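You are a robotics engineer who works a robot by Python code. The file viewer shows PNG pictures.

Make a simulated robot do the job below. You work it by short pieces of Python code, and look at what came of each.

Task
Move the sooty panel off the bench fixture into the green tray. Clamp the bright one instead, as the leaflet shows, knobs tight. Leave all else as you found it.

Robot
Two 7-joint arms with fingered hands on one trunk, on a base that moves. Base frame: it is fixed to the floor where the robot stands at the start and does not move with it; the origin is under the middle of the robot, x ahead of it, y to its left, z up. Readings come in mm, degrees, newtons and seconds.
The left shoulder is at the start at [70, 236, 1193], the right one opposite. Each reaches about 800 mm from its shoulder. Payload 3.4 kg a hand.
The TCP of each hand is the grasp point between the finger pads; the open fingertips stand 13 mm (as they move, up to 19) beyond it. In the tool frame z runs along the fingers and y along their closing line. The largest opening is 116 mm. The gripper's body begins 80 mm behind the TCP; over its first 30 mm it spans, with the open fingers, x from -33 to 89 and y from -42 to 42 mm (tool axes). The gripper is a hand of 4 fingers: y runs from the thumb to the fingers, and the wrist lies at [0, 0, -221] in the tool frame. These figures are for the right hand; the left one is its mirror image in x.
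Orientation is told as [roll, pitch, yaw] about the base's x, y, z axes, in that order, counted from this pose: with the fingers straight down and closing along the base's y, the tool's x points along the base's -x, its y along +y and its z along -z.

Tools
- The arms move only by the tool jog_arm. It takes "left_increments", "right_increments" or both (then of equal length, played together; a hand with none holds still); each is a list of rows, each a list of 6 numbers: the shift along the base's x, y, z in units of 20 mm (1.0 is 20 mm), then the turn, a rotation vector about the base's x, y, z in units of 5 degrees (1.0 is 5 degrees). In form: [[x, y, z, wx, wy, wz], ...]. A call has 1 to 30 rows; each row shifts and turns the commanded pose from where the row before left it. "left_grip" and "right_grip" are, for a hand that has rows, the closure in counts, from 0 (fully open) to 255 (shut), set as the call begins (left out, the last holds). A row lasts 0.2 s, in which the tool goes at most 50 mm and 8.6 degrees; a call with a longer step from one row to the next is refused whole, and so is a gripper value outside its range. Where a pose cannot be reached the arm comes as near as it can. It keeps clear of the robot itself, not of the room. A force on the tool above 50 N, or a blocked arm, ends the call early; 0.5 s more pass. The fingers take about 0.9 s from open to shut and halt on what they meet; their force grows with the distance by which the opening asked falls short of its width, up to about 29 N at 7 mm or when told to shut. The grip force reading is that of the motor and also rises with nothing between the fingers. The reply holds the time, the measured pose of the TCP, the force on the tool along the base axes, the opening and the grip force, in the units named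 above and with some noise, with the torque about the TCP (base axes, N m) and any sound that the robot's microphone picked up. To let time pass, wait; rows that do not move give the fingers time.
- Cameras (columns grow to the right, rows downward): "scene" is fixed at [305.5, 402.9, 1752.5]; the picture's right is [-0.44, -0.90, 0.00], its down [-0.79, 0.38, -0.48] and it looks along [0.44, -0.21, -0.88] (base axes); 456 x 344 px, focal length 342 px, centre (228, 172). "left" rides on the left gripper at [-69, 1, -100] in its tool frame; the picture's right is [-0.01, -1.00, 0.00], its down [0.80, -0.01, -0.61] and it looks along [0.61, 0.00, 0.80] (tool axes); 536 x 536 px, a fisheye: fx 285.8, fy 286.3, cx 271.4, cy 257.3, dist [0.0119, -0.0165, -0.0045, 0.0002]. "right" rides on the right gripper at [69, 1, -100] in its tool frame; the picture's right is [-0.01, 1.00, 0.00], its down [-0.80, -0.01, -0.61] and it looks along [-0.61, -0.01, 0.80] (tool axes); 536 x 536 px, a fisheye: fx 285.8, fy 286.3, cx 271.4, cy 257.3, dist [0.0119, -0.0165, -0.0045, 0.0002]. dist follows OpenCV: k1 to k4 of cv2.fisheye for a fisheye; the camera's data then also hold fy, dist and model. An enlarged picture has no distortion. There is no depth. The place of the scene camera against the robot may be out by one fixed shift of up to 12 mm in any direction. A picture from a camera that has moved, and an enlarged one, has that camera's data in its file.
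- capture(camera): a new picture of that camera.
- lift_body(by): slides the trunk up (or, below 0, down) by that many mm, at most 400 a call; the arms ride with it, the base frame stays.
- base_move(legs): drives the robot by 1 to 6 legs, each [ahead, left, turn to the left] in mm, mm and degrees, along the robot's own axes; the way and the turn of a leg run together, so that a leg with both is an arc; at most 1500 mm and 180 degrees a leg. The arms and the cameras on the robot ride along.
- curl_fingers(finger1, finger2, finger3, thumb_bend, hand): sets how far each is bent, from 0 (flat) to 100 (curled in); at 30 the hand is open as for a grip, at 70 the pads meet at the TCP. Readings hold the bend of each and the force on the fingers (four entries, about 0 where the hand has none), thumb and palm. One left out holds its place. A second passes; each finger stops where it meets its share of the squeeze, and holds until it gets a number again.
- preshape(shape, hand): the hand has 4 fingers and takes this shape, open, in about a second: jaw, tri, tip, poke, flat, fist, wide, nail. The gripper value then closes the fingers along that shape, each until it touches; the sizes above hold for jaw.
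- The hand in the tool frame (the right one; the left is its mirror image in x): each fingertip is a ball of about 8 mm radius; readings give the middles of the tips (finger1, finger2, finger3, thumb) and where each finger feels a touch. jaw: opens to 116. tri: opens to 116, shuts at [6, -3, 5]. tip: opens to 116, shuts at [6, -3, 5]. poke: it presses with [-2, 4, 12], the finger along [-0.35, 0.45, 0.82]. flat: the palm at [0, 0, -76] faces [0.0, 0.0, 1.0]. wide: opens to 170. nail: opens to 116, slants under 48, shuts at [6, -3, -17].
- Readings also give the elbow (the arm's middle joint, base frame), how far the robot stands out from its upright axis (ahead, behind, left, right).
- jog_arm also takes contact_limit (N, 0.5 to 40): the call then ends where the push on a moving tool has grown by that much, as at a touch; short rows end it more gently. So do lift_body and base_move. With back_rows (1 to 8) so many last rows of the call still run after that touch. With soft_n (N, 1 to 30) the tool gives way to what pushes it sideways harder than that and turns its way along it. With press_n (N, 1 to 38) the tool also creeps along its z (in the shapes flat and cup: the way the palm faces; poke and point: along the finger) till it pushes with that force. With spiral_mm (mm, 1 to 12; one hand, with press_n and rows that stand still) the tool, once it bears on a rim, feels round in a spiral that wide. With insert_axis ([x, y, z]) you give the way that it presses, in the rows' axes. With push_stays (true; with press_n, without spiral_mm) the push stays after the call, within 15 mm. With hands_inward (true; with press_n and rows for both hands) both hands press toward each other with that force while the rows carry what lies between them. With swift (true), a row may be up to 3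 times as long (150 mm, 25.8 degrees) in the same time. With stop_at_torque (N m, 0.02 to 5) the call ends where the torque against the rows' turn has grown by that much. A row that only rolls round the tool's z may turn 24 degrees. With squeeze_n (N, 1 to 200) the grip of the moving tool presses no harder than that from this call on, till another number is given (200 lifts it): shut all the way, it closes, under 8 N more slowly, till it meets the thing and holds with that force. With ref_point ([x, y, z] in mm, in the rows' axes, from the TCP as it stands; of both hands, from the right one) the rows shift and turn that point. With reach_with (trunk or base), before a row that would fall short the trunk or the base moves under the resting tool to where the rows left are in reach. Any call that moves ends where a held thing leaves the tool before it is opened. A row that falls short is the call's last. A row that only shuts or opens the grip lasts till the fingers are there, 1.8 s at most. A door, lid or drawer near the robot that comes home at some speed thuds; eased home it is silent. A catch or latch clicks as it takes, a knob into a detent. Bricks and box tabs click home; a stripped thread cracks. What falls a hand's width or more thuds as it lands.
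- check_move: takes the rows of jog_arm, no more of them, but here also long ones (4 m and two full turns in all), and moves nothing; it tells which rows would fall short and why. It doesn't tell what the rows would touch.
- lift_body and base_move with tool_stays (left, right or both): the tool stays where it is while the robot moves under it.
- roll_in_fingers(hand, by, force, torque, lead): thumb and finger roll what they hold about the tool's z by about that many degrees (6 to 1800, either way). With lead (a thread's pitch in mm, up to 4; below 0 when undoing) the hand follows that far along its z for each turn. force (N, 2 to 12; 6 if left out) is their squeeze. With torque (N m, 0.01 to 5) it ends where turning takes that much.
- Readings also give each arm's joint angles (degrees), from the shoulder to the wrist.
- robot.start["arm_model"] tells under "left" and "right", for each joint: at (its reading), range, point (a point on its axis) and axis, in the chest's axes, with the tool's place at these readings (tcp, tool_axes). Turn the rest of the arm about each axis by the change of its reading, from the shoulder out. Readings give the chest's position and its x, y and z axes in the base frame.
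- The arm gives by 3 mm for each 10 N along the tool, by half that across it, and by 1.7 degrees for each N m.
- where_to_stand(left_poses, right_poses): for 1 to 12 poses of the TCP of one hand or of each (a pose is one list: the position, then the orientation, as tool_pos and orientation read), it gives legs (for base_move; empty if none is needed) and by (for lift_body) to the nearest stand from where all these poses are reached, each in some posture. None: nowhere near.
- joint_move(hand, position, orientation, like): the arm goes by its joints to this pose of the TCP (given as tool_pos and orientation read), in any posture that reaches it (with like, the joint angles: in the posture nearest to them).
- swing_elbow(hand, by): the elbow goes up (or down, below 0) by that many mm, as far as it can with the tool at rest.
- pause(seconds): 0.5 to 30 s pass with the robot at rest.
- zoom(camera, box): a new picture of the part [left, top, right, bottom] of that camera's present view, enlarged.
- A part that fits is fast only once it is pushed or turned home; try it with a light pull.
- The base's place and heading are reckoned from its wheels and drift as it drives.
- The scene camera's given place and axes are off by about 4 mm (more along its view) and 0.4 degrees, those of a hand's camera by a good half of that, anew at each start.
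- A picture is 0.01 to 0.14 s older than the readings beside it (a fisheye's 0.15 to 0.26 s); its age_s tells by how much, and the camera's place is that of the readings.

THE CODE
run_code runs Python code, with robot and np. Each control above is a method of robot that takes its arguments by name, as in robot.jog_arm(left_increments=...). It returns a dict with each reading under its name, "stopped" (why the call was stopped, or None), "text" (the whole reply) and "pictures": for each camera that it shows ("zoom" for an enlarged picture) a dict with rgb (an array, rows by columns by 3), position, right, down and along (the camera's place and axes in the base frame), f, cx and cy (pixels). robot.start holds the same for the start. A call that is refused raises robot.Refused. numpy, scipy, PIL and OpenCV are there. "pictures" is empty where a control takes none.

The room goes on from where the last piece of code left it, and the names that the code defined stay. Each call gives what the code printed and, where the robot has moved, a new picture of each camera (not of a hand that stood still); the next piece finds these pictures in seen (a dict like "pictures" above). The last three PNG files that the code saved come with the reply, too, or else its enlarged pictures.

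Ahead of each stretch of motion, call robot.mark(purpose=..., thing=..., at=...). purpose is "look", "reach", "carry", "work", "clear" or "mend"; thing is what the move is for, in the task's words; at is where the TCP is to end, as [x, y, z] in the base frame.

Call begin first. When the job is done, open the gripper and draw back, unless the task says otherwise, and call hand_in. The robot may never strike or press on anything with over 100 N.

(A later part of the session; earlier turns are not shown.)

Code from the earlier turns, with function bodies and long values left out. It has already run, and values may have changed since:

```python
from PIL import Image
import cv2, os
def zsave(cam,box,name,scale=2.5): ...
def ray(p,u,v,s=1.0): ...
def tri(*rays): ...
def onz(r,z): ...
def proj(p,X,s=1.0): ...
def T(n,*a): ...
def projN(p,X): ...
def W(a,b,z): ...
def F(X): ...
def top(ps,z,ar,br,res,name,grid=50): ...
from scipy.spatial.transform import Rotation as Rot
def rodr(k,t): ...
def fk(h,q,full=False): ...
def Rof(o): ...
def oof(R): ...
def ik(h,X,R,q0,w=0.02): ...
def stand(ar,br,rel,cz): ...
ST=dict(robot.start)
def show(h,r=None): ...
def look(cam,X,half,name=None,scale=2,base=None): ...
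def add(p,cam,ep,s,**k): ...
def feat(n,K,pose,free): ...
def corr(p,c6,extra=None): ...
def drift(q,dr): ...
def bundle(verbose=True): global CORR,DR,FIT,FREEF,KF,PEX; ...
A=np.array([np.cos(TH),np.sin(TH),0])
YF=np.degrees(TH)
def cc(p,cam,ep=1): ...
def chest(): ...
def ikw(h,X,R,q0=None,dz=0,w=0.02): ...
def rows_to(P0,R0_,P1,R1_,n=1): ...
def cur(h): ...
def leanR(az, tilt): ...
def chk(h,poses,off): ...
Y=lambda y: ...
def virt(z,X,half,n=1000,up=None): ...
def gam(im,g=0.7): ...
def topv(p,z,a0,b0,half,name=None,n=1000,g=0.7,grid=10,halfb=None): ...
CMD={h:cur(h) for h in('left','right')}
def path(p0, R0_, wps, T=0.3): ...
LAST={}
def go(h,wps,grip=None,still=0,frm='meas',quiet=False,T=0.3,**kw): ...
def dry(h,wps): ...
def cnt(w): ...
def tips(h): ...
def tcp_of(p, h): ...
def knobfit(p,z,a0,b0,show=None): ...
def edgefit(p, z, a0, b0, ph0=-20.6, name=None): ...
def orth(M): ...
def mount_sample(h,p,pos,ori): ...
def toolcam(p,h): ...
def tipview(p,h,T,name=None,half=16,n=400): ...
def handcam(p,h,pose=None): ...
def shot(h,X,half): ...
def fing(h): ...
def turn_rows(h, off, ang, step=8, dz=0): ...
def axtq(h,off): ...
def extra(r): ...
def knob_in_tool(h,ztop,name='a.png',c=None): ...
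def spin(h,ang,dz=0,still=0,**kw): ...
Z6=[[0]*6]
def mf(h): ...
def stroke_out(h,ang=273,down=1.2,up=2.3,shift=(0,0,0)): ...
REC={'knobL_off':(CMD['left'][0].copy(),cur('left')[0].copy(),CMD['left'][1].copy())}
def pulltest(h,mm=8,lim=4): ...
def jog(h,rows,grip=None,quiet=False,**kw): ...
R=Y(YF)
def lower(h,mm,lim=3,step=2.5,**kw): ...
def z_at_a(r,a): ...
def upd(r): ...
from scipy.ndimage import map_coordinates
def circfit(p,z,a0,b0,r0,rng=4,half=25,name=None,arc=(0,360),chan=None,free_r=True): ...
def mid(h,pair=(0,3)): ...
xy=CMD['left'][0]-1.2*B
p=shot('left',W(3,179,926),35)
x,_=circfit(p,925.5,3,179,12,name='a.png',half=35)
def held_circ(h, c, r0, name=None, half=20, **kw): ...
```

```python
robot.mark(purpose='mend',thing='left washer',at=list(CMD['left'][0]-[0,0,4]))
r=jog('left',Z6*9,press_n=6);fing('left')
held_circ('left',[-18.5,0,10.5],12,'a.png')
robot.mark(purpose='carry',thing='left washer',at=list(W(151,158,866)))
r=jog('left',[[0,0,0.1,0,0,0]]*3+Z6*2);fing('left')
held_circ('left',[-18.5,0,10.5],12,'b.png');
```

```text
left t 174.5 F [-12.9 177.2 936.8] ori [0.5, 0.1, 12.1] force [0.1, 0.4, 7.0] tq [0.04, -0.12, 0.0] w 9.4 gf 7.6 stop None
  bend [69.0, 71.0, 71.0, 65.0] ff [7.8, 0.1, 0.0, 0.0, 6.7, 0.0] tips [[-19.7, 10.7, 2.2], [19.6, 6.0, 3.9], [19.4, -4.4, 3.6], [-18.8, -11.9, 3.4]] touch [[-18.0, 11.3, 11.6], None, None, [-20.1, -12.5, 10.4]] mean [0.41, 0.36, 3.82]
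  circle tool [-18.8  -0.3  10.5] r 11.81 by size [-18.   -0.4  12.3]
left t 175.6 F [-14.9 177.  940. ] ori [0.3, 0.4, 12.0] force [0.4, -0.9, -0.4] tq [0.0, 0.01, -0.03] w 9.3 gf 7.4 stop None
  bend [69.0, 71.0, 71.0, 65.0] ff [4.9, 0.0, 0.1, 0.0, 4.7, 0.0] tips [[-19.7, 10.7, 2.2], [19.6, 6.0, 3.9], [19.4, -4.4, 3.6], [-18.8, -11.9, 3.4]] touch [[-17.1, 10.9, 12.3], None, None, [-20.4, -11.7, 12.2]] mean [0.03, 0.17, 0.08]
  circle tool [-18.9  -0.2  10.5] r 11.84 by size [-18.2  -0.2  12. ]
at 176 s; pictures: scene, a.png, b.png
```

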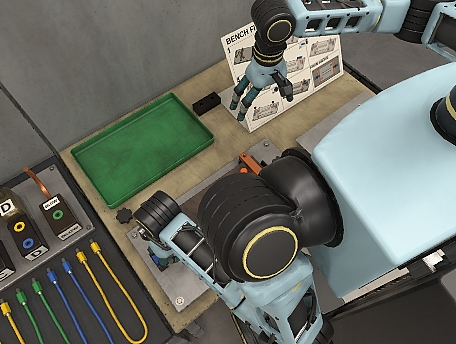

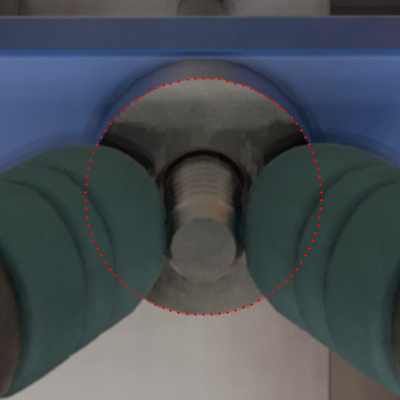

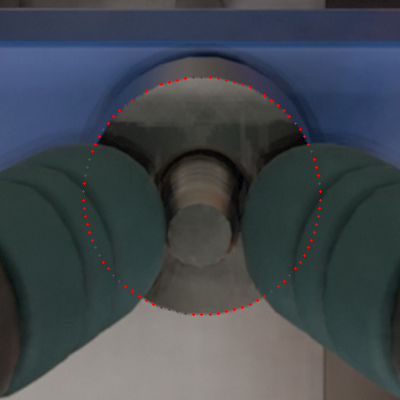

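```python
R=Y(YF);CMD['left']=(CMD['left'][0],R);p=CMD['left'][0]
REC['washL']=(p.copy(),R.copy())
robot.mark(purpose='carry',thing='left washer',at=list(W(161,158,866)))
wp=[(np.array([p[0],p[1],968]),R,30),(W(125,170,962),R,90),(W(161,160,925),R,80),(W(161,160,876),R,55)]
go('left',wp,frm='cmd',still=1,T=0.4);fing('left')
held_circ('left',[-18.5,0,11],12,'b.png');
```

```text
left t 180.4 F [162.8 160.  872. ] ori [0.3, 0.4, 12.0] force [-0.3, 0.4, -0.3] tq [-0.01, 0.01, -0.01] w 9.3 gf 7.8 stop None
  bend [69.0, 71.0, 71.0, 65.0] ff [4.0, 0.0, 0.0, 0.0, 4.2, 0.0] tips [[-19.7, 10.7, 2.2], [19.6, 6.0, 3.9], [19.4, -4.4, 3.6], [-18.8, -11.9, 3.4]] touch [[-16.5, 11.0, 11.4], None, None, [-19.8, -12.3, 12.4]] mean None
  circle tool [-21.8  -0.5  11. ] r 12.11 by size [-22.2  -0.5  10. ]
at 180 s; pictures: scene, left, b.png
```

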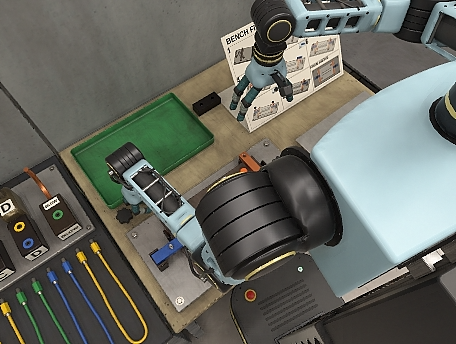

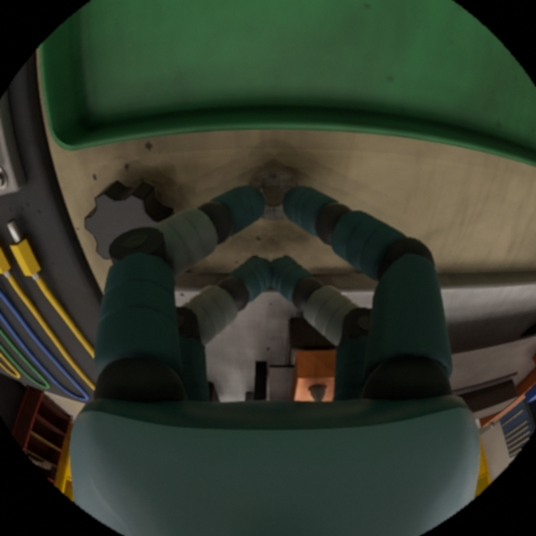

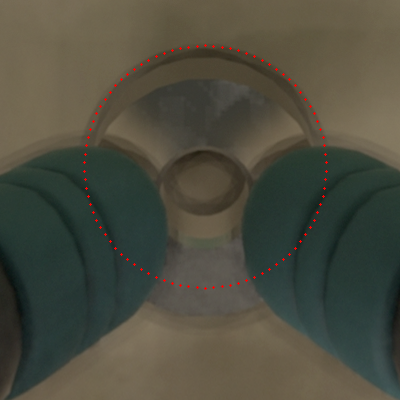

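```python
r=lower('left',12,3,2)
if r['stopped']:
    REC['washL_park']=(CMD['left'][0].copy(),R.copy())
    robot.mark(purpose='clear',thing='left washer',at=list(CMD['left'][0]+[0,0,50]))
    jog('left',Z6,grip=cnt(40))
    p=shot('left',CMD['left'][0]+R@[-18.5,0,11],35);Image.fromarray(gam(p['rgb'])).resize((800,800)).save('a.png')
    robot.mark(purpose='reach',thing='left clamp',at=list(W(3,179,919)))
    p0=CMD['left'][0];R2=Y(YF-90)
    wp=[(p0+[0,0,45],R,80),(W(110,170,960),Y(YF-30),140),(W(3,179,965),R2,120)]
    dry('left',wp)
    go('left',wp,frm='cmd',still=1,grip=cnt(46))
    print(ST['left_joint angles'])
    p=shot('left',W(3,179,921),65);topv(p,920.7,3,179,60,'b.png',n=900)
```

```text
left t 182.1 F [164.4 158.  866.4] ori [0.3, 0.4, 12.0] force [-0.2, 0.4, 0.5] tq [-0.01, 0.01, -0.02] w 9.4 gf 8.8 stop stopped in row 6 (left hand): the force on the tool changed by as much as was asked; the commanded pose now lies on the row's line, as far along as the tool got
   >> stopped in row 6 (left hand): the force on the tool changed by as much as was asked; the commanded pose now lies on the row's line, as far along as th
left t 183.1 F [162.2 156.4 866.8] ori [0.3, 0.4, 12.0] force [-0.2, 0.2, -0.4] tq [0.0, 0.06, -0.02] w 38.8 gf 0.0 stop None
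every row is in reach
left t 186.8 F [  5.8 178.2 967. ] ori [0.6, 0.1, -78.0] force [0.1, -0.2, 0.2] tq [-0.01, 0.0, -0.01] w 44.7 gf 0.0 stop None
[-37.3, 21.2, 14.9, 134.7, 25.7, -98.5, 16.7]
at 187 s; pictures: scene, left, a.png, b.png
```

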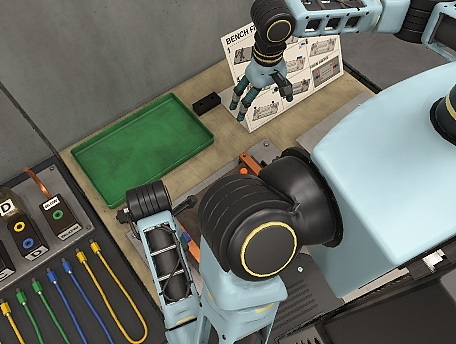

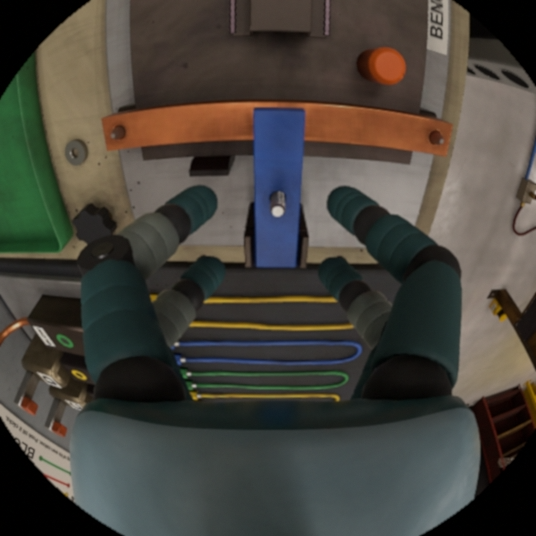

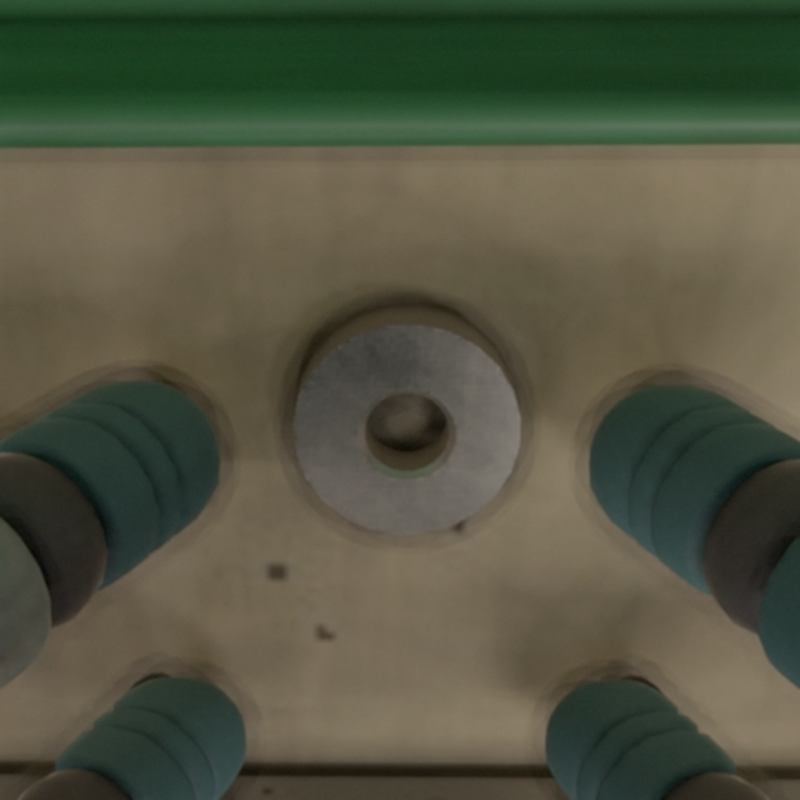

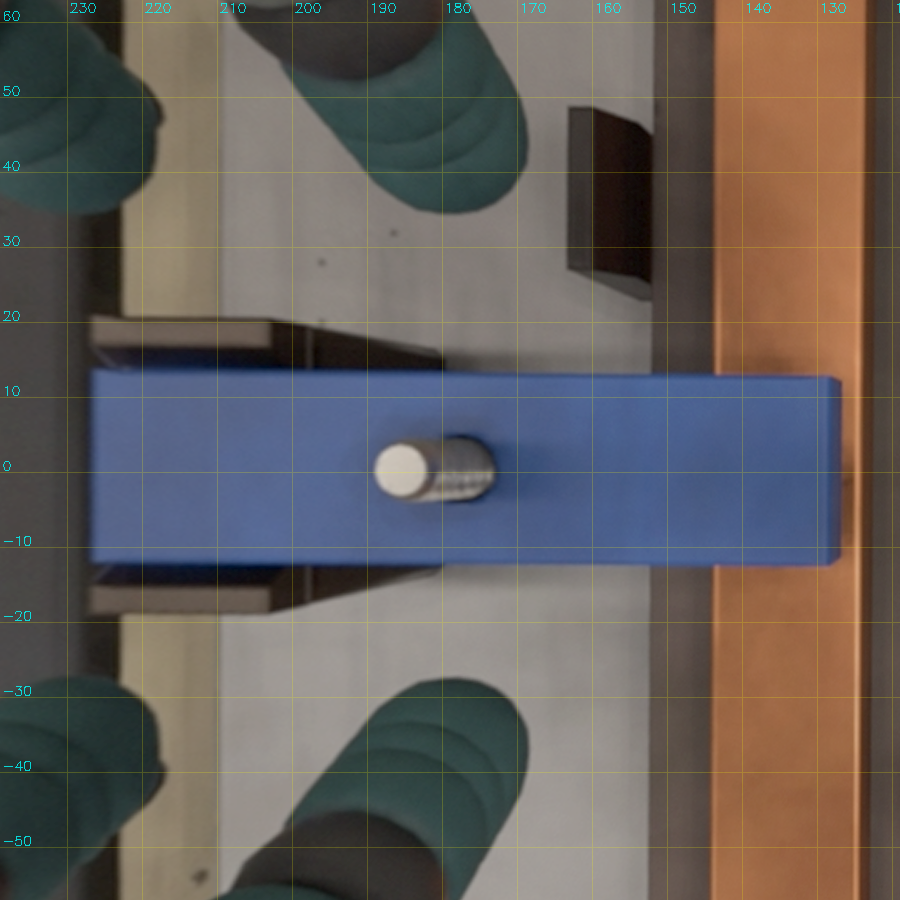

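```python
R=Y(YF-90+0.3)
robot.mark(purpose='reach',thing='left clamp',at=list(W(0.4,174.5,923)))
go('left',[(W(0.8,174.5,945),R,60),(W(0.6,174.5,930),R,40)],frm='cmd',grip=cnt(37),still=1)
p=shot('left',W(1,176,921),60);topv(p,920.7,1,176,60,'b.png',n=900);print(F(CMD['left'][0]))
```

```text
left t 188.4 F [  4.4 174.2 931.3] ori [0.5, 0.1, -77.8] force [0.0, 0.3, -0.7] tq [-0.03, -0.02, 0.0] w 38.5 gf 0.0 stop None
[  0.6 174.5 930. ]
at 188 s; pictures: scene, left, b.png
```

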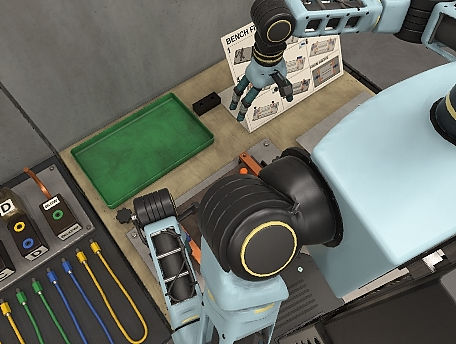

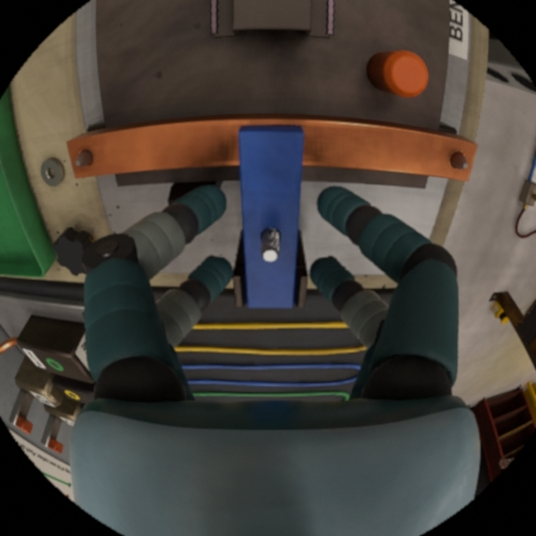

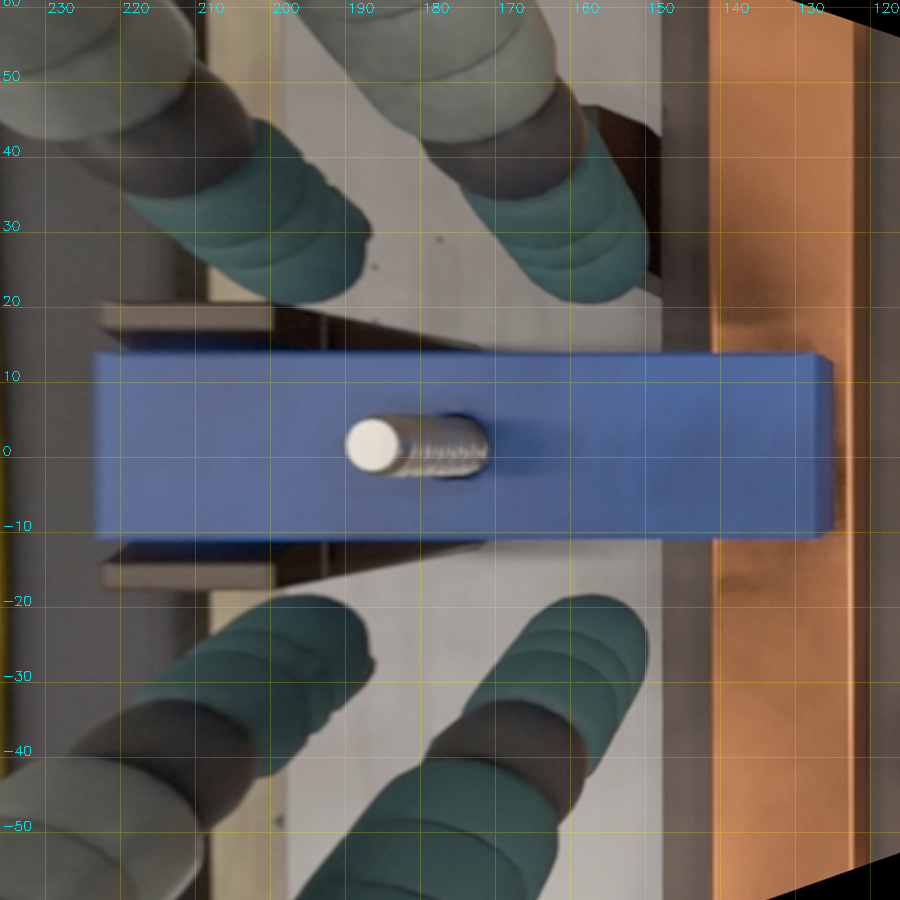

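```python
go('left',[(W(1.0,174.3,921),R,25)],frm='cmd',quiet=True)
r=jog('left',Z6*5,grip=255,squeeze_n=18);fing('left')
def rectfit(p,z,a0,b0,la,lb,ang0=0,rng=4,name=None,margin=12,wts=(1,1,1,1),res=0.15):
    # rectangle la (along a) by lb (along b) on plane z; fits a,b,angle,scale
    from scipy.optimize import minimize
    half=la/2+margin;hb=lb/2+margin;n=int(2*half/res);res=2*half/n
    im=topv(p,z,a0,b0,half,n=n,grid=0,g=1.0,halfb=hb);g=cv2.GaussianBlur(im.astype(np.float32),(0,0),0.2/res)
    pts=[];nr=[];ww=[]
    for k,(s,w) in enumerate(zip((1,-1,1,-1),wts)):
        L=lb if k<2 else la
        for t in np.linspace(-.45,.45,max(8,int(L/3))):
            if k<2: pts.append([s*la/2,t*lb]);nr.append([s,0])
            else: pts.append([t*la,s*lb/2]);nr.append([0,s])
            ww.append(w/max(8,int(L/3))**.5)
    pts,nr,ww=np.array(pts),np.array(nr),np.array(ww)
    def place(x,q):
        c,s=np.cos(np.radians(x[2])),np.sin(np.radians(x[2]));q=q*x[3];return np.stack([x[0]+c*q[:,0]-s*q[:,1],x[1]+s*q[:,0]+c*q[:,1]],1)
    def samp(q): return np.stack([map_coordinates(g[...,k],[(a0+half-q[:,0])/res-.5,(b0+hb-q[:,1])/res-.5],order=1,mode='nearest') for k in range(3)],1)
    def cost(x): return -(ww*np.sqrt(np.linalg.norm(samp(place(x,pts-.4*nr))-samp(place(x,pts+.4*nr)),axis=1)+1)).sum()/ww.sum()
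    best=min((cost([a0+i,b0+j,an,sc]),a0+i,b0+j,an,sc) for i in np.arange(-rng,rng+.1,.8) for j in np.arange(-rng,rng+.1,.8) for an in (ang0-.8,ang0,ang0+.8) for sc in(.975,.99,1.005))
    x0=np.array(best[1:]);s=minimize(cost,x0,method='Nelder-Mead',options=dict(initial_simplex=np.vstack([x0,x0+np.diag([.4,.4,.3,.008])])))
    vis=gam(im)
    for q in place(s.x,pts): cv2.circle(vis,(int((b0+hb-q[1])/res),int((a0+half-q[0])/res)),1,(255,0,0),-1)
    if name: Image.fromarray(vis).save(name)
    X=W(s.x[0],s.x[1],z);X2=p['position']+(X-p['position'])/s.x[3]
    print('  rect',s.x.round(3).tolist(),'by size',F(X2),'score',round(-s.fun,1))
    return s.x,X2
p=shot('left',W(1,176,921),60);x,X2=rectfit(p,919,1,176,25.4,99.4,name='a.png');print('tool',cur('left')[1].T@(X2-CMD['left'][0]))
```

```text
left t 191.9 F [  4.9 172.6 921.5] ori [0.5, 0.1, -77.8] force [-0.2, 0.5, 0.2] tq [0.01, 0.0, 0.01] w 24.3 gf 18.3 stop None
  bend [63.0, 63.0, 64.0, 62.0] ff [15.6, 15.1, 15.5, 0.1, 15.6, 0.0] tips [[-19.3, 17.5, 4.8], [19.3, 17.7, 3.9], [19.1, -17.7, 4.3], [-17.9, -17.3, 3.5]] touch [[-19.4, 13.0, 4.3], [18.9, 13.1, 3.9], [19.9, -12.7, 4.2], [-18.6, -12.5, 3.4]] mean [-0.07, -0.19, 0.08]
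  rect [1.656, 175.087, 0.047, 1.021] by size [  1.6 173.6 921.1] score 6.7
tool [-0.7  0.6 -0. ]
at 192 s; pictures: scene, left, a.png
```

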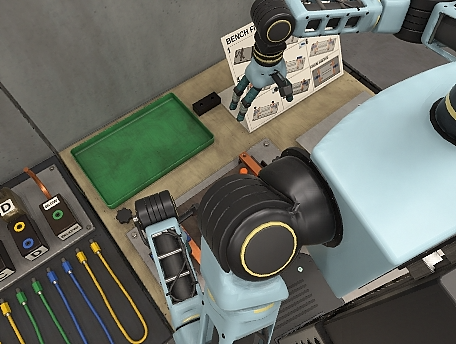

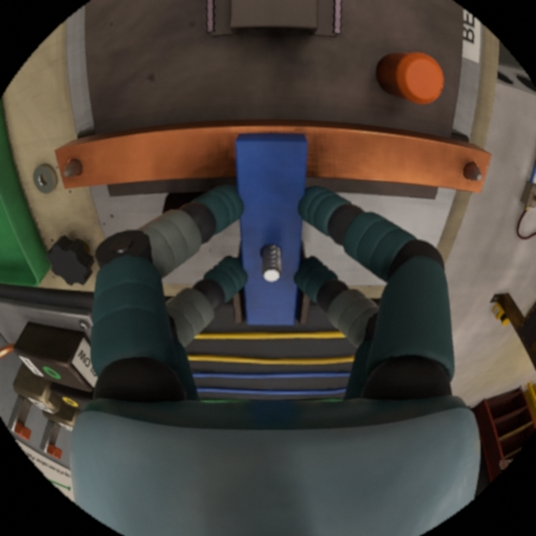

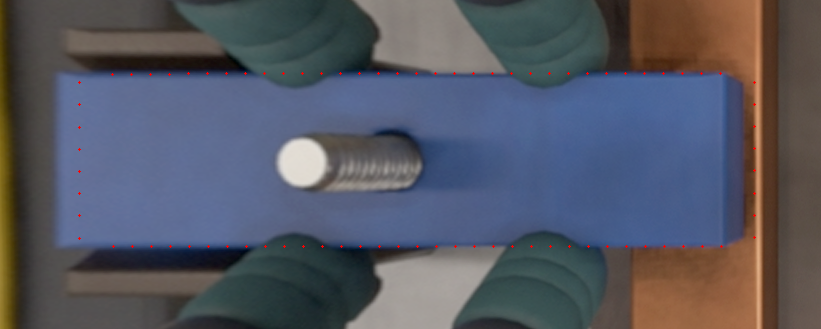

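```python
REC['clampL']=(CMD['left'][0].copy(),R.copy(),cur('left')[0].copy())
robot.mark(purpose='carry',thing='left clamp',at=list(W(172,80,863)))
r=jog('left',[[0,0,0.2,0,0,0]]*10,contact_limit=10);fing('left')
r=upd(robot.pause(seconds=0.5));fing('left')
X=CMD['left'][0]+R@[4.5,0,1.7];fa=F(X)
p=shot('left',X,60);x,X2=rectfit(p,X[2],fa[0],fa[1],26,100,name='a.png',rng=2);print('tool',cur('left')[1].T@(X2-CMD['left'][0]))
```

```text
left t 194.4 F [  4.3 172.8 962.2] ori [0.6, 0.1, -77.8] force [-0.1, 0.3, -1.7] tq [-0.02, 0.0, -0.02] w 24.0 gf 17.8 stop None
  bend [63.0, 63.0, 64.0, 62.0] ff [15.2, 15.6, 15.5, 0.0, 15.1, 0.0] tips [[-19.3, 17.5, 4.8], [19.3, 17.7, 3.9], [19.1, -17.7, 4.3], [-17.9, -17.3, 3.5]] touch [[-19.8, 12.7, 3.7], [18.5, 13.0, 4.0], [19.0, -12.7, 3.7], [-19.6, -13.4, 3.8]] mean None
  bend [63.0, 63.0, 64.0, 62.0] ff [15.2, 15.5, 15.5, 0.1, 15.1, 0.0] tips [[-19.3, 17.5, 4.8], [19.3, 17.7, 3.9], [19.1, -17.7, 4.3], [-17.9, -17.3, 3.5]] touch [[-18.8, 12.1, 4.9], [19.7, 13.5, 3.7], [18.8, -12.6, 3.3], [-19.2, -13.9, 4.6]] mean [0.11, -0.16, -2.53]
  rect [1.652, 178.713, -0.0, 0.995] by size [  1.7 179.1 958.8] score 6.2
tool [4.8 0.6 2.2]
at 195 s; pictures: scene, left, a.png
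```

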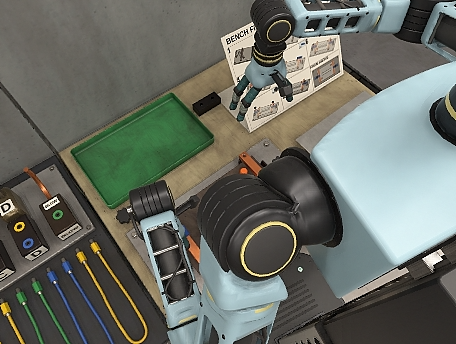

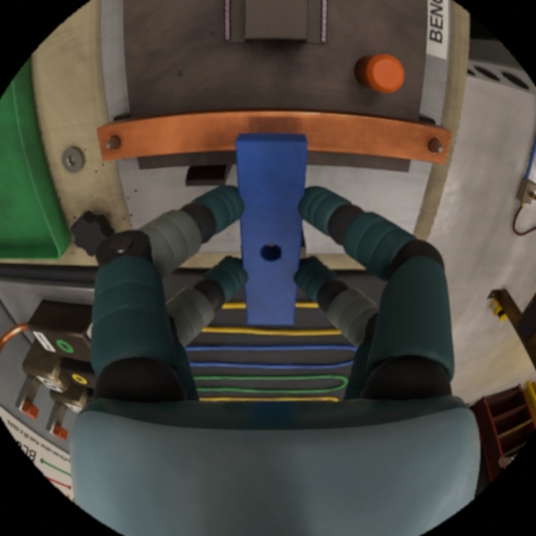

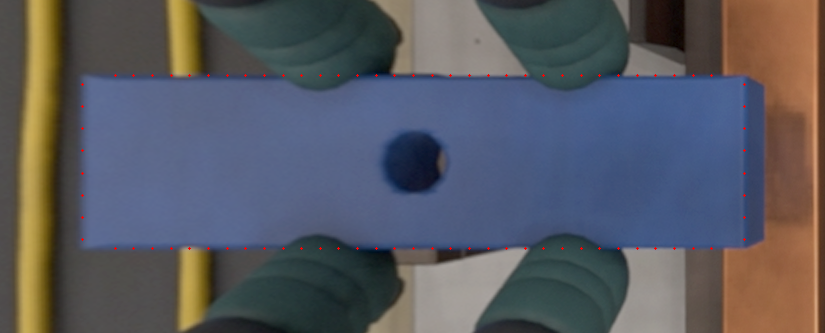

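```python
REC['clampL_tool']=np.array([4.8,0.6,2.0])
p0=CMD['left'][0]
wp=[(p0+[0,0,6],R,50),(W(135,105,962),R,120),(W(163,79.5,935),R,90),(W(163,79.5,900),R,70)]
go('left',wp,frm='cmd',still=1)
p=shot('left',W(165,70,865),85)
Image.fromarray(np.hstack([topv(p,865,165,60,75,n=750,halfb=45),topv(p,882,165,60,75,n=750,halfb=45),topv(p,850,165,60,75,n=750,halfb=45)])).save('a.png')
```

```text
left t 198.1 F [165.6  78.2 902.6] ori [0.5, 0.1, -77.8] force [-0.4, -0.9, -2.5] tq [-0.04, -0.06, -0.02] w 24.0 gf 17.9 stop None
at 198 s; pictures: scene, left, a.png
```

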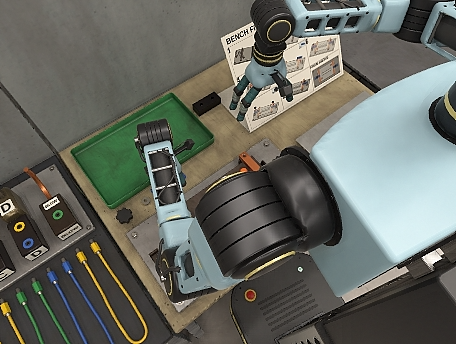

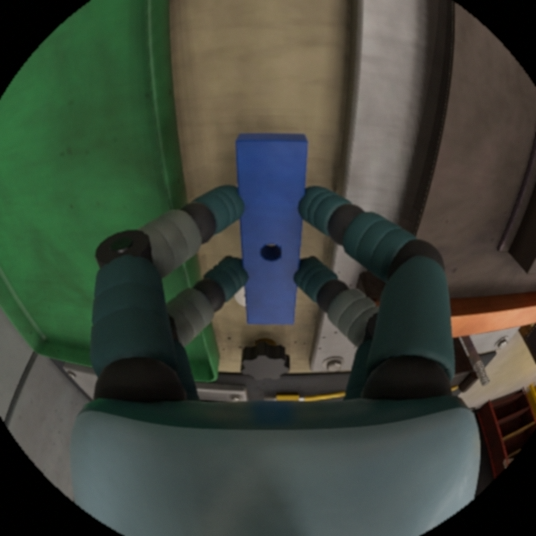

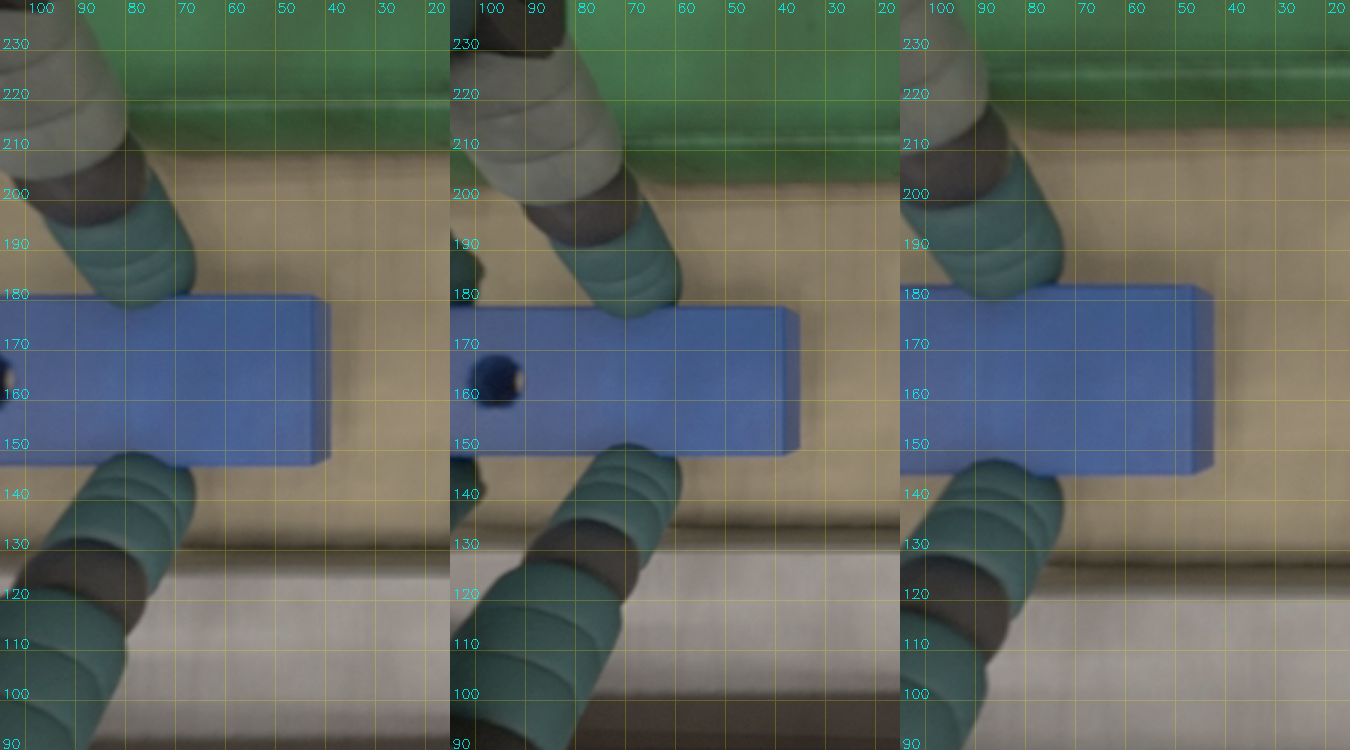

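```python
go('left',[(W(164,79.5,872),R,50)],frm='cmd',quiet=True)
r=lower('left',14,3.5,2)
if r['stopped']:
    REC['clampL_park']=(CMD['left'][0].copy(),R.copy())
    robot.mark(purpose='clear',thing='left clamp',at=list(CMD['left'][0]+[0,0,50]))
    jog('left',Z6,grip=cnt(30));fing('left')
    X=CMD['left'][0]+R@[4.5,0,1.7];fa=F(X)
    p=shot('left',X,60);x,X2=rectfit(p,X[2],fa[0],fa[1],26,100,name='a.png',rng=2);print('tool',cur('left')[1].T@(X2-CMD['left'][0]))
    p0=CMD['left'][0];R2=Y(YF)
    robot.mark(purpose='reach',thing='left copper bar',at=list(W(1,137,909)))
    wp=[(p0+[0,0,50],R,70),(W(110,105,955),Y(YF-60),140),(W(1,137,955),R2,120)]
    dry('left',wp)
    go('left',wp,frm='cmd',still=1)
    print(ST['left_joint angles'])
    p=shot('left',W(20,137,909),95);topv(p,908.5,1,137,125,'b.png',n=1000,halfb=55)
```

```text
left t 201.6 F [166.   78.4 862.5] ori [0.4, 0.1, -77.8] force [-0.9, 0.9, -2.1] tq [-0.02, 0.01, -0.01] w 24.4 gf 17.8 stop stopped in row 7 (left hand): the force on the tool changed by as much as was asked; the commanded pose now lies on the row's line, as far along as the tool got
   >> stopped in row 7 (left hand): the force on the tool changed by as much as was asked; the commanded pose now lies on the row's line, as far along as th
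left t 202.4 F [166.2  78.3 862.9] ori [0.5, 0.1, -77.8] force [0.5, -0.4, -0.9] tq [-0.02, 0.03, -0.01] w 28.0 gf 0.0 stop None
  bend [61.0, 61.0, 62.0, 60.0] ff [0.3, 0.4, 0.0, 0.0, 0.0, 0.0] tips [[-18.1, 21.0, 4.1], [18.9, 20.5, 4.1], [18.5, -20.5, 3.9], [-18.8, -20.0, 4.1]] touch [[-19.1, 14.7, 3.4], None, None, None] mean [0.49, 0.57, -1.06]
  rect [164.937, 83.58, -0.159, 0.986] by size [165.   84.6 859.4] score 5.8
tool [5.1 0.9 3.1]
every row is in reach
left t 206.4 F [  3.2 136.  955.1] ori [0.3, 0.2, 12.2] force [0.0, -0.5, -0.2] tq [-0.01, -0.02, 0.01] w 29.5 gf 0.1 stop None
[-28.5, -10.7, 14.9, 134.0, -2.3, -103.9, 83.2]
at 206 s; pictures: scene, left, a.png, b.png
```

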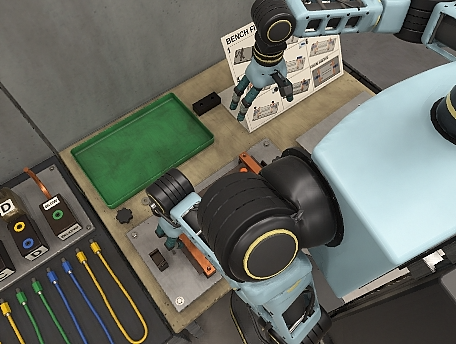

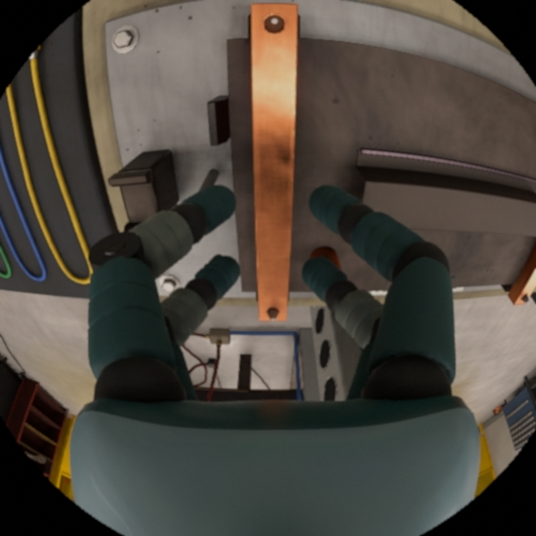

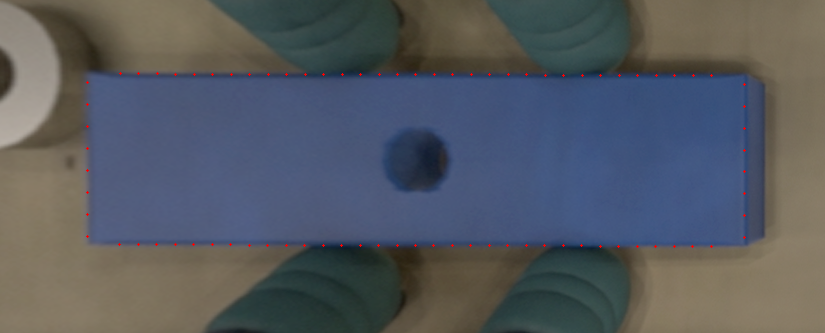

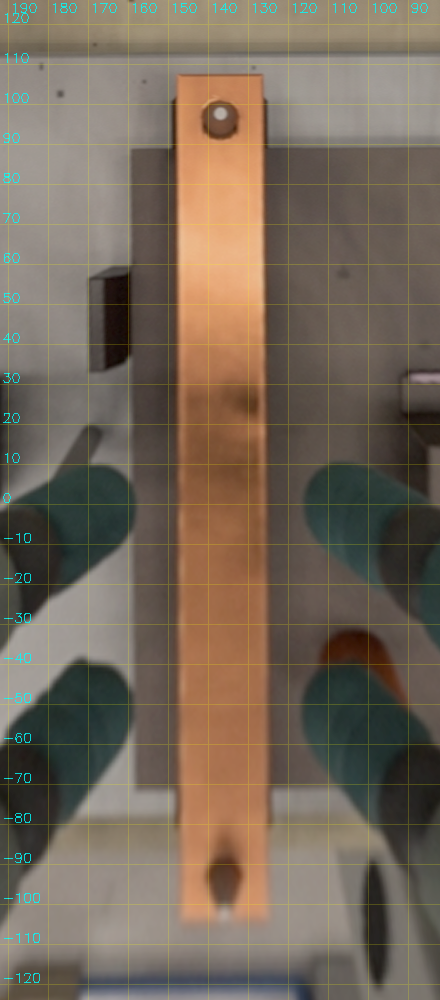

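```python
R=Y(YF+0.3)
go('left',[(W(1.7,136.4,930),R,60),(W(1.7,136.4,914),R,35)],frm='cmd',grip=cnt(31),quiet=True)
r=lower('left',6.5,4,2.2)
p=shot('left',W(20,137,909),90);x,X2=rectfit(p,908.5,1.7,136.3,212,22,name='a.png',rng=3,res=0.25);print('tool',cur('left')[1].T@(X2-CMD['left'][0]))
r=jog('left',Z6*5,grip=255,squeeze_n=22);fing('left')
```

```text
left t 209.1 F [  3.5 135.5 906.9] ori [0.3, 0.4, 12.5] force [0.1, -0.4, 0.0] tq [0.0, 0.02, 0.01] w 29.1 gf 0.2 stop None
  rect [2.806, 136.65, 0.0, 0.985] by size [  1.7 136.6 907. ] score 6.3
tool [-0.   0.2  0.5]
left t 211.1 F [  3.7 135.3 905.7] ori [0.4, 0.4, 12.4] force [0.0, -1.6, -0.8] tq [0.03, 0.05, -0.03] w 15.8 gf 21.6 stop None
  bend [64.0, 64.0, 65.0, 64.0] ff [20.9, 20.8, 19.3, 0.1, 22.6, 0.0] tips [[-18.3, 15.9, 5.2], [19.0, 15.9, 5.3], [19.3, -15.0, 5.5], [-18.8, -14.4, 3.7]] touch [[-19.6, 10.8, 4.3], [17.9, 11.3, 5.7], [19.2, -11.5, 4.2], [-19.3, -11.2, 3.8]] mean [-0.06, -0.04, 0.1]
at 211 s; pictures: scene, left, a.png
```

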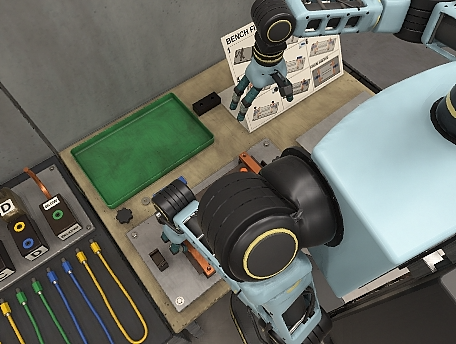

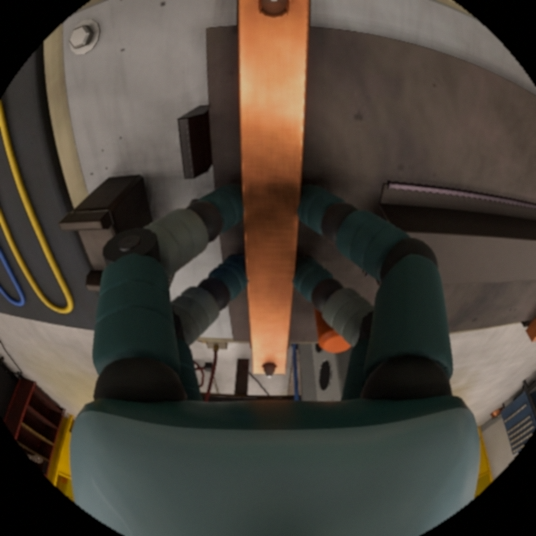

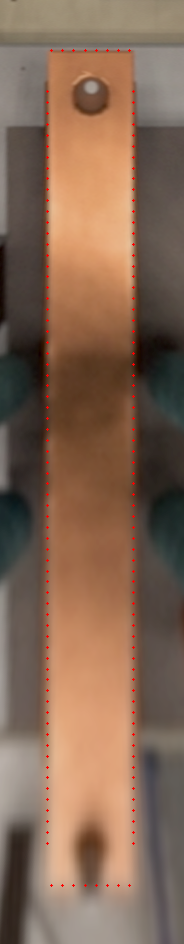

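```python
REC['barL']=(CMD['left'][0].copy(),R.copy(),cur('left')[0].copy())
robot.mark(purpose='carry',thing='left copper bar',at=list(W(164,-85,866)))
r=jog('left',[[0,0,0.2,0,0,0]]*9,contact_limit=16);fing('left')
r=upd(robot.pause(seconds=0.5));fing('left');show('left')
X=CMD['left'][0]+R@[0,0,0.5];fa=F(X)
p=shot('left',X+25*A,90);x,X2=rectfit(p,X[2],fa[0],fa[1],212,22,name='a.png',rng=2,res=0.25);print('tool',cur('left')[1].T@(X2-CMD['left'][0]))
pr_=look('right',W(0,136,915),110,'b.png',1.5)
```

```text
left t 213.6 F [  3.4 137.1 942.9] ori [0.3, 0.4, 12.7] force [0.2, -0.3, -6.2] tq [0.02, -0.02, 0.01] w 15.8 gf 22.1 stop None
  bend [64.0, 64.0, 65.0, 64.0] ff [21.3, 20.1, 19.5, 0.1, 21.8, 0.0] tips [[-18.3, 15.9, 5.2], [19.0, 15.9, 5.3], [19.3, -15.0, 5.5], [-18.8, -14.4, 3.7]] touch [[-19.3, 12.9, 4.9], [18.9, 11.9, 5.0], [19.4, -10.7, 4.6], [-18.8, -10.2, 3.9]] mean None
  bend [64.0, 64.0, 65.0, 64.0] ff [21.3, 20.1, 19.5, 0.0, 21.8, 0.1] tips [[-18.3, 15.9, 5.2], [19.0, 15.9, 5.3], [19.3, -15.0, 5.5], [-18.8, -14.4, 3.7]] touch [[-19.1, 12.1, 5.2], [19.1, 10.6, 4.8], [19.7, -10.8, 4.5], [-19.4, -9.8, 3.7]] mean [-0.03, -0.27, -6.41]
left t 214.1 F [  2.9 136.7 943. ] ori [0.3, 0.4, 12.7] force [-0.9, 0.1, -5.6] tq [-0.02, 0.0, 0.0] w 15.8 gf 21.9 stop None
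  rect [3.777, 137.034, 0.572, 0.991] by size [  3.1 137.  942.1] score 5.3
tool [-1.4  0.6  1.4]
at 214 s; pictures: scene, left, a.png, b.png
```

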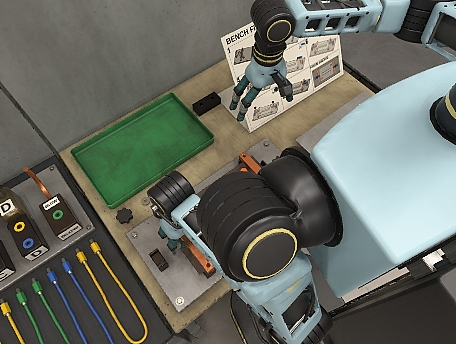

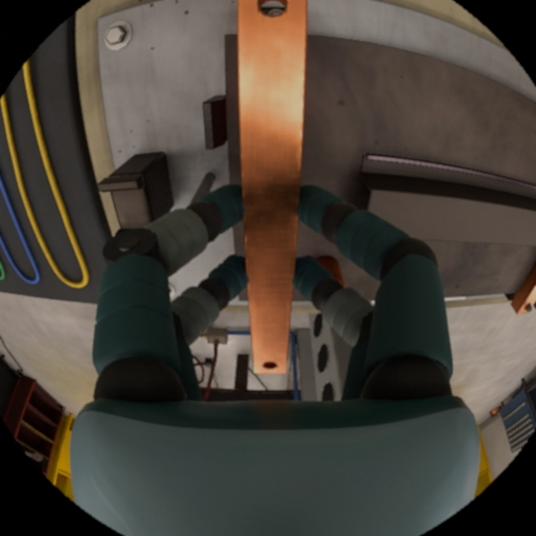

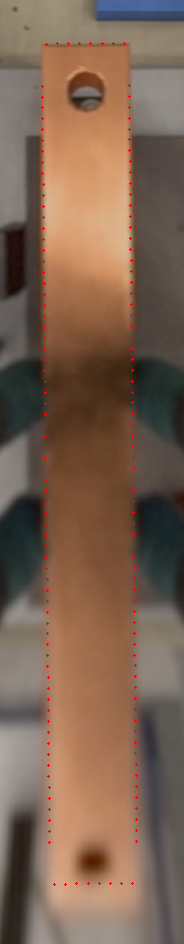

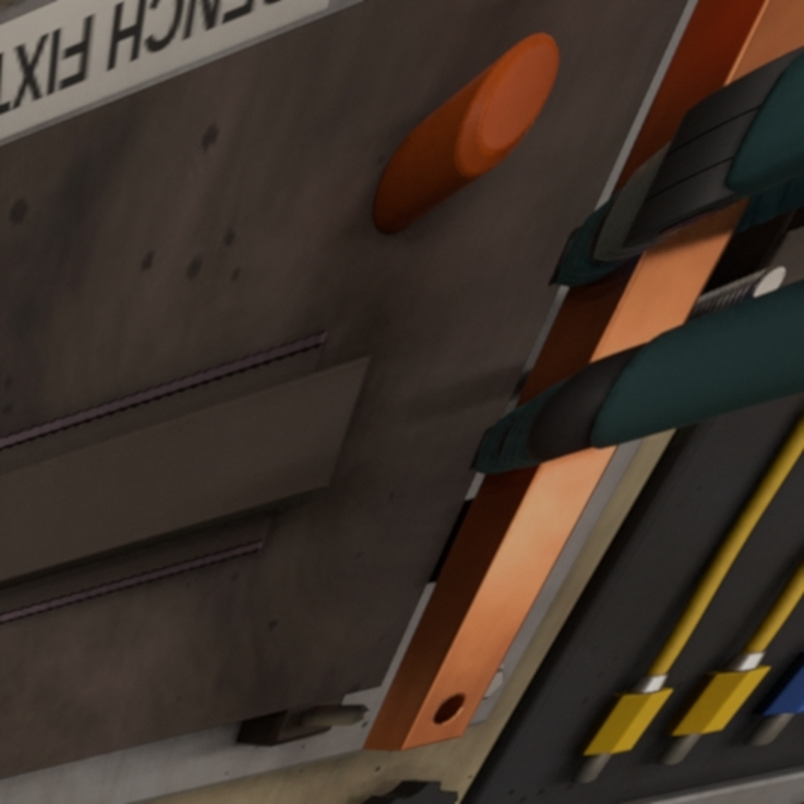

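```python
def go2(wl,wr,gl=None,gr=None,still=1,delay=(0,0)):
    a=Z6*delay[0]+path(*CMD['left'],wl);b=Z6*delay[1]+path(*CMD['right'],wr);n=max(len(a),len(b))+still
    a=a+Z6*(n-len(a));b=b+Z6*(n-len(b))
    while a:
        k=30 if len(a)<=30 or len(a)>=36 else len(a)-6
        kw={}
        if gl is not None: kw['left_grip']=int(gl)
        if gr is not None: kw['right_grip']=int(gr)
        r=upd(robot.jog_arm(left_increments=[list(map(float,w)) for w in a[:k]],right_increments=[list(map(float,w)) for w in b[:k]],**kw));LAST['r']=r;gl=gr=None
        for h,rows in (('left',a[:k]),('right',b[:k])):
            p,R_=CMD[h]
            for w in rows: p=p+np.array(w[:3])*20;R_=Rot.from_rotvec(np.radians(np.array(w[3:])*5)).as_matrix()@R_
            CMD[h]=cur(h) if r['stopped'] else (p,R_)
        a,b=a[k:],b[k:]
        if r['stopped']: break
    show('left');show('right');extra(r);return r
CMD['right']=((cur('right')[0]+np.array([752.9,98.7,1111.9]))/2,Y(0.1))
p0=CMD['left'][0];R2=Y(YF-90)
wl=[(p0+[0,0,26],R,60),(W(110,60,972),Y(YF-60),120),(W(160,-50,965),R2,120),(W(164,-85,940),R2,80),(W(164,-85,900),R2,60)]
wr=[(W(0,-177,1005),Y(-112),120)]
dry('left',wl);dry('right',wr)
go2(wl,wr,gr=cnt(56))
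p=shot('left',W(165,-90,865),85)
Image.fromarray(np.hstack([topv(p,865,165,-110,75,n=750,halfb=70),topv(p,882,165,-110,75,n=750,halfb=70)])).save('a.png')
pk=shot('right',W(0,-177,951),35);print(edgefit(pk,951.5,0,-176,name='b.png'))
```

```text
left hand would fall short: row 20, 21, 22, 23 (row 20: the arm would meet the other arm; short by 8.0 mm and 0.0 degrees; the last pose is in reach with the trunk moved by -50.0 mm; with reach_with the robot looks for a place from which the rows are in reach)
every row is in reach
left t 219.7 F [167.1 -86.  900.7] ori [0.5, 0.1, -77.8] force [0.1, -0.1, -5.8] tq [-0.01, 0.0, -0.01] w 15.8 gf 22.1 stop None
right t 219.7 F [  -1.  -177.2 1006. ] ori [0.1, -0.2, -111.7] force [-0.2, 0.6, -0.8] tq [0.01, -0.03, -0.03] w 55.5 gf 0.2 stop None
   >> left joints allow a turn about the tool's z of: [240.0, -50.0] | right joints allow a turn about the tool's z of: [90.0, -290.0]
([6.375, -174.252, -20.555, 0.998], np.float64(5.63))
at 220 s; pictures: scene, right, left, a.png, b.png
```

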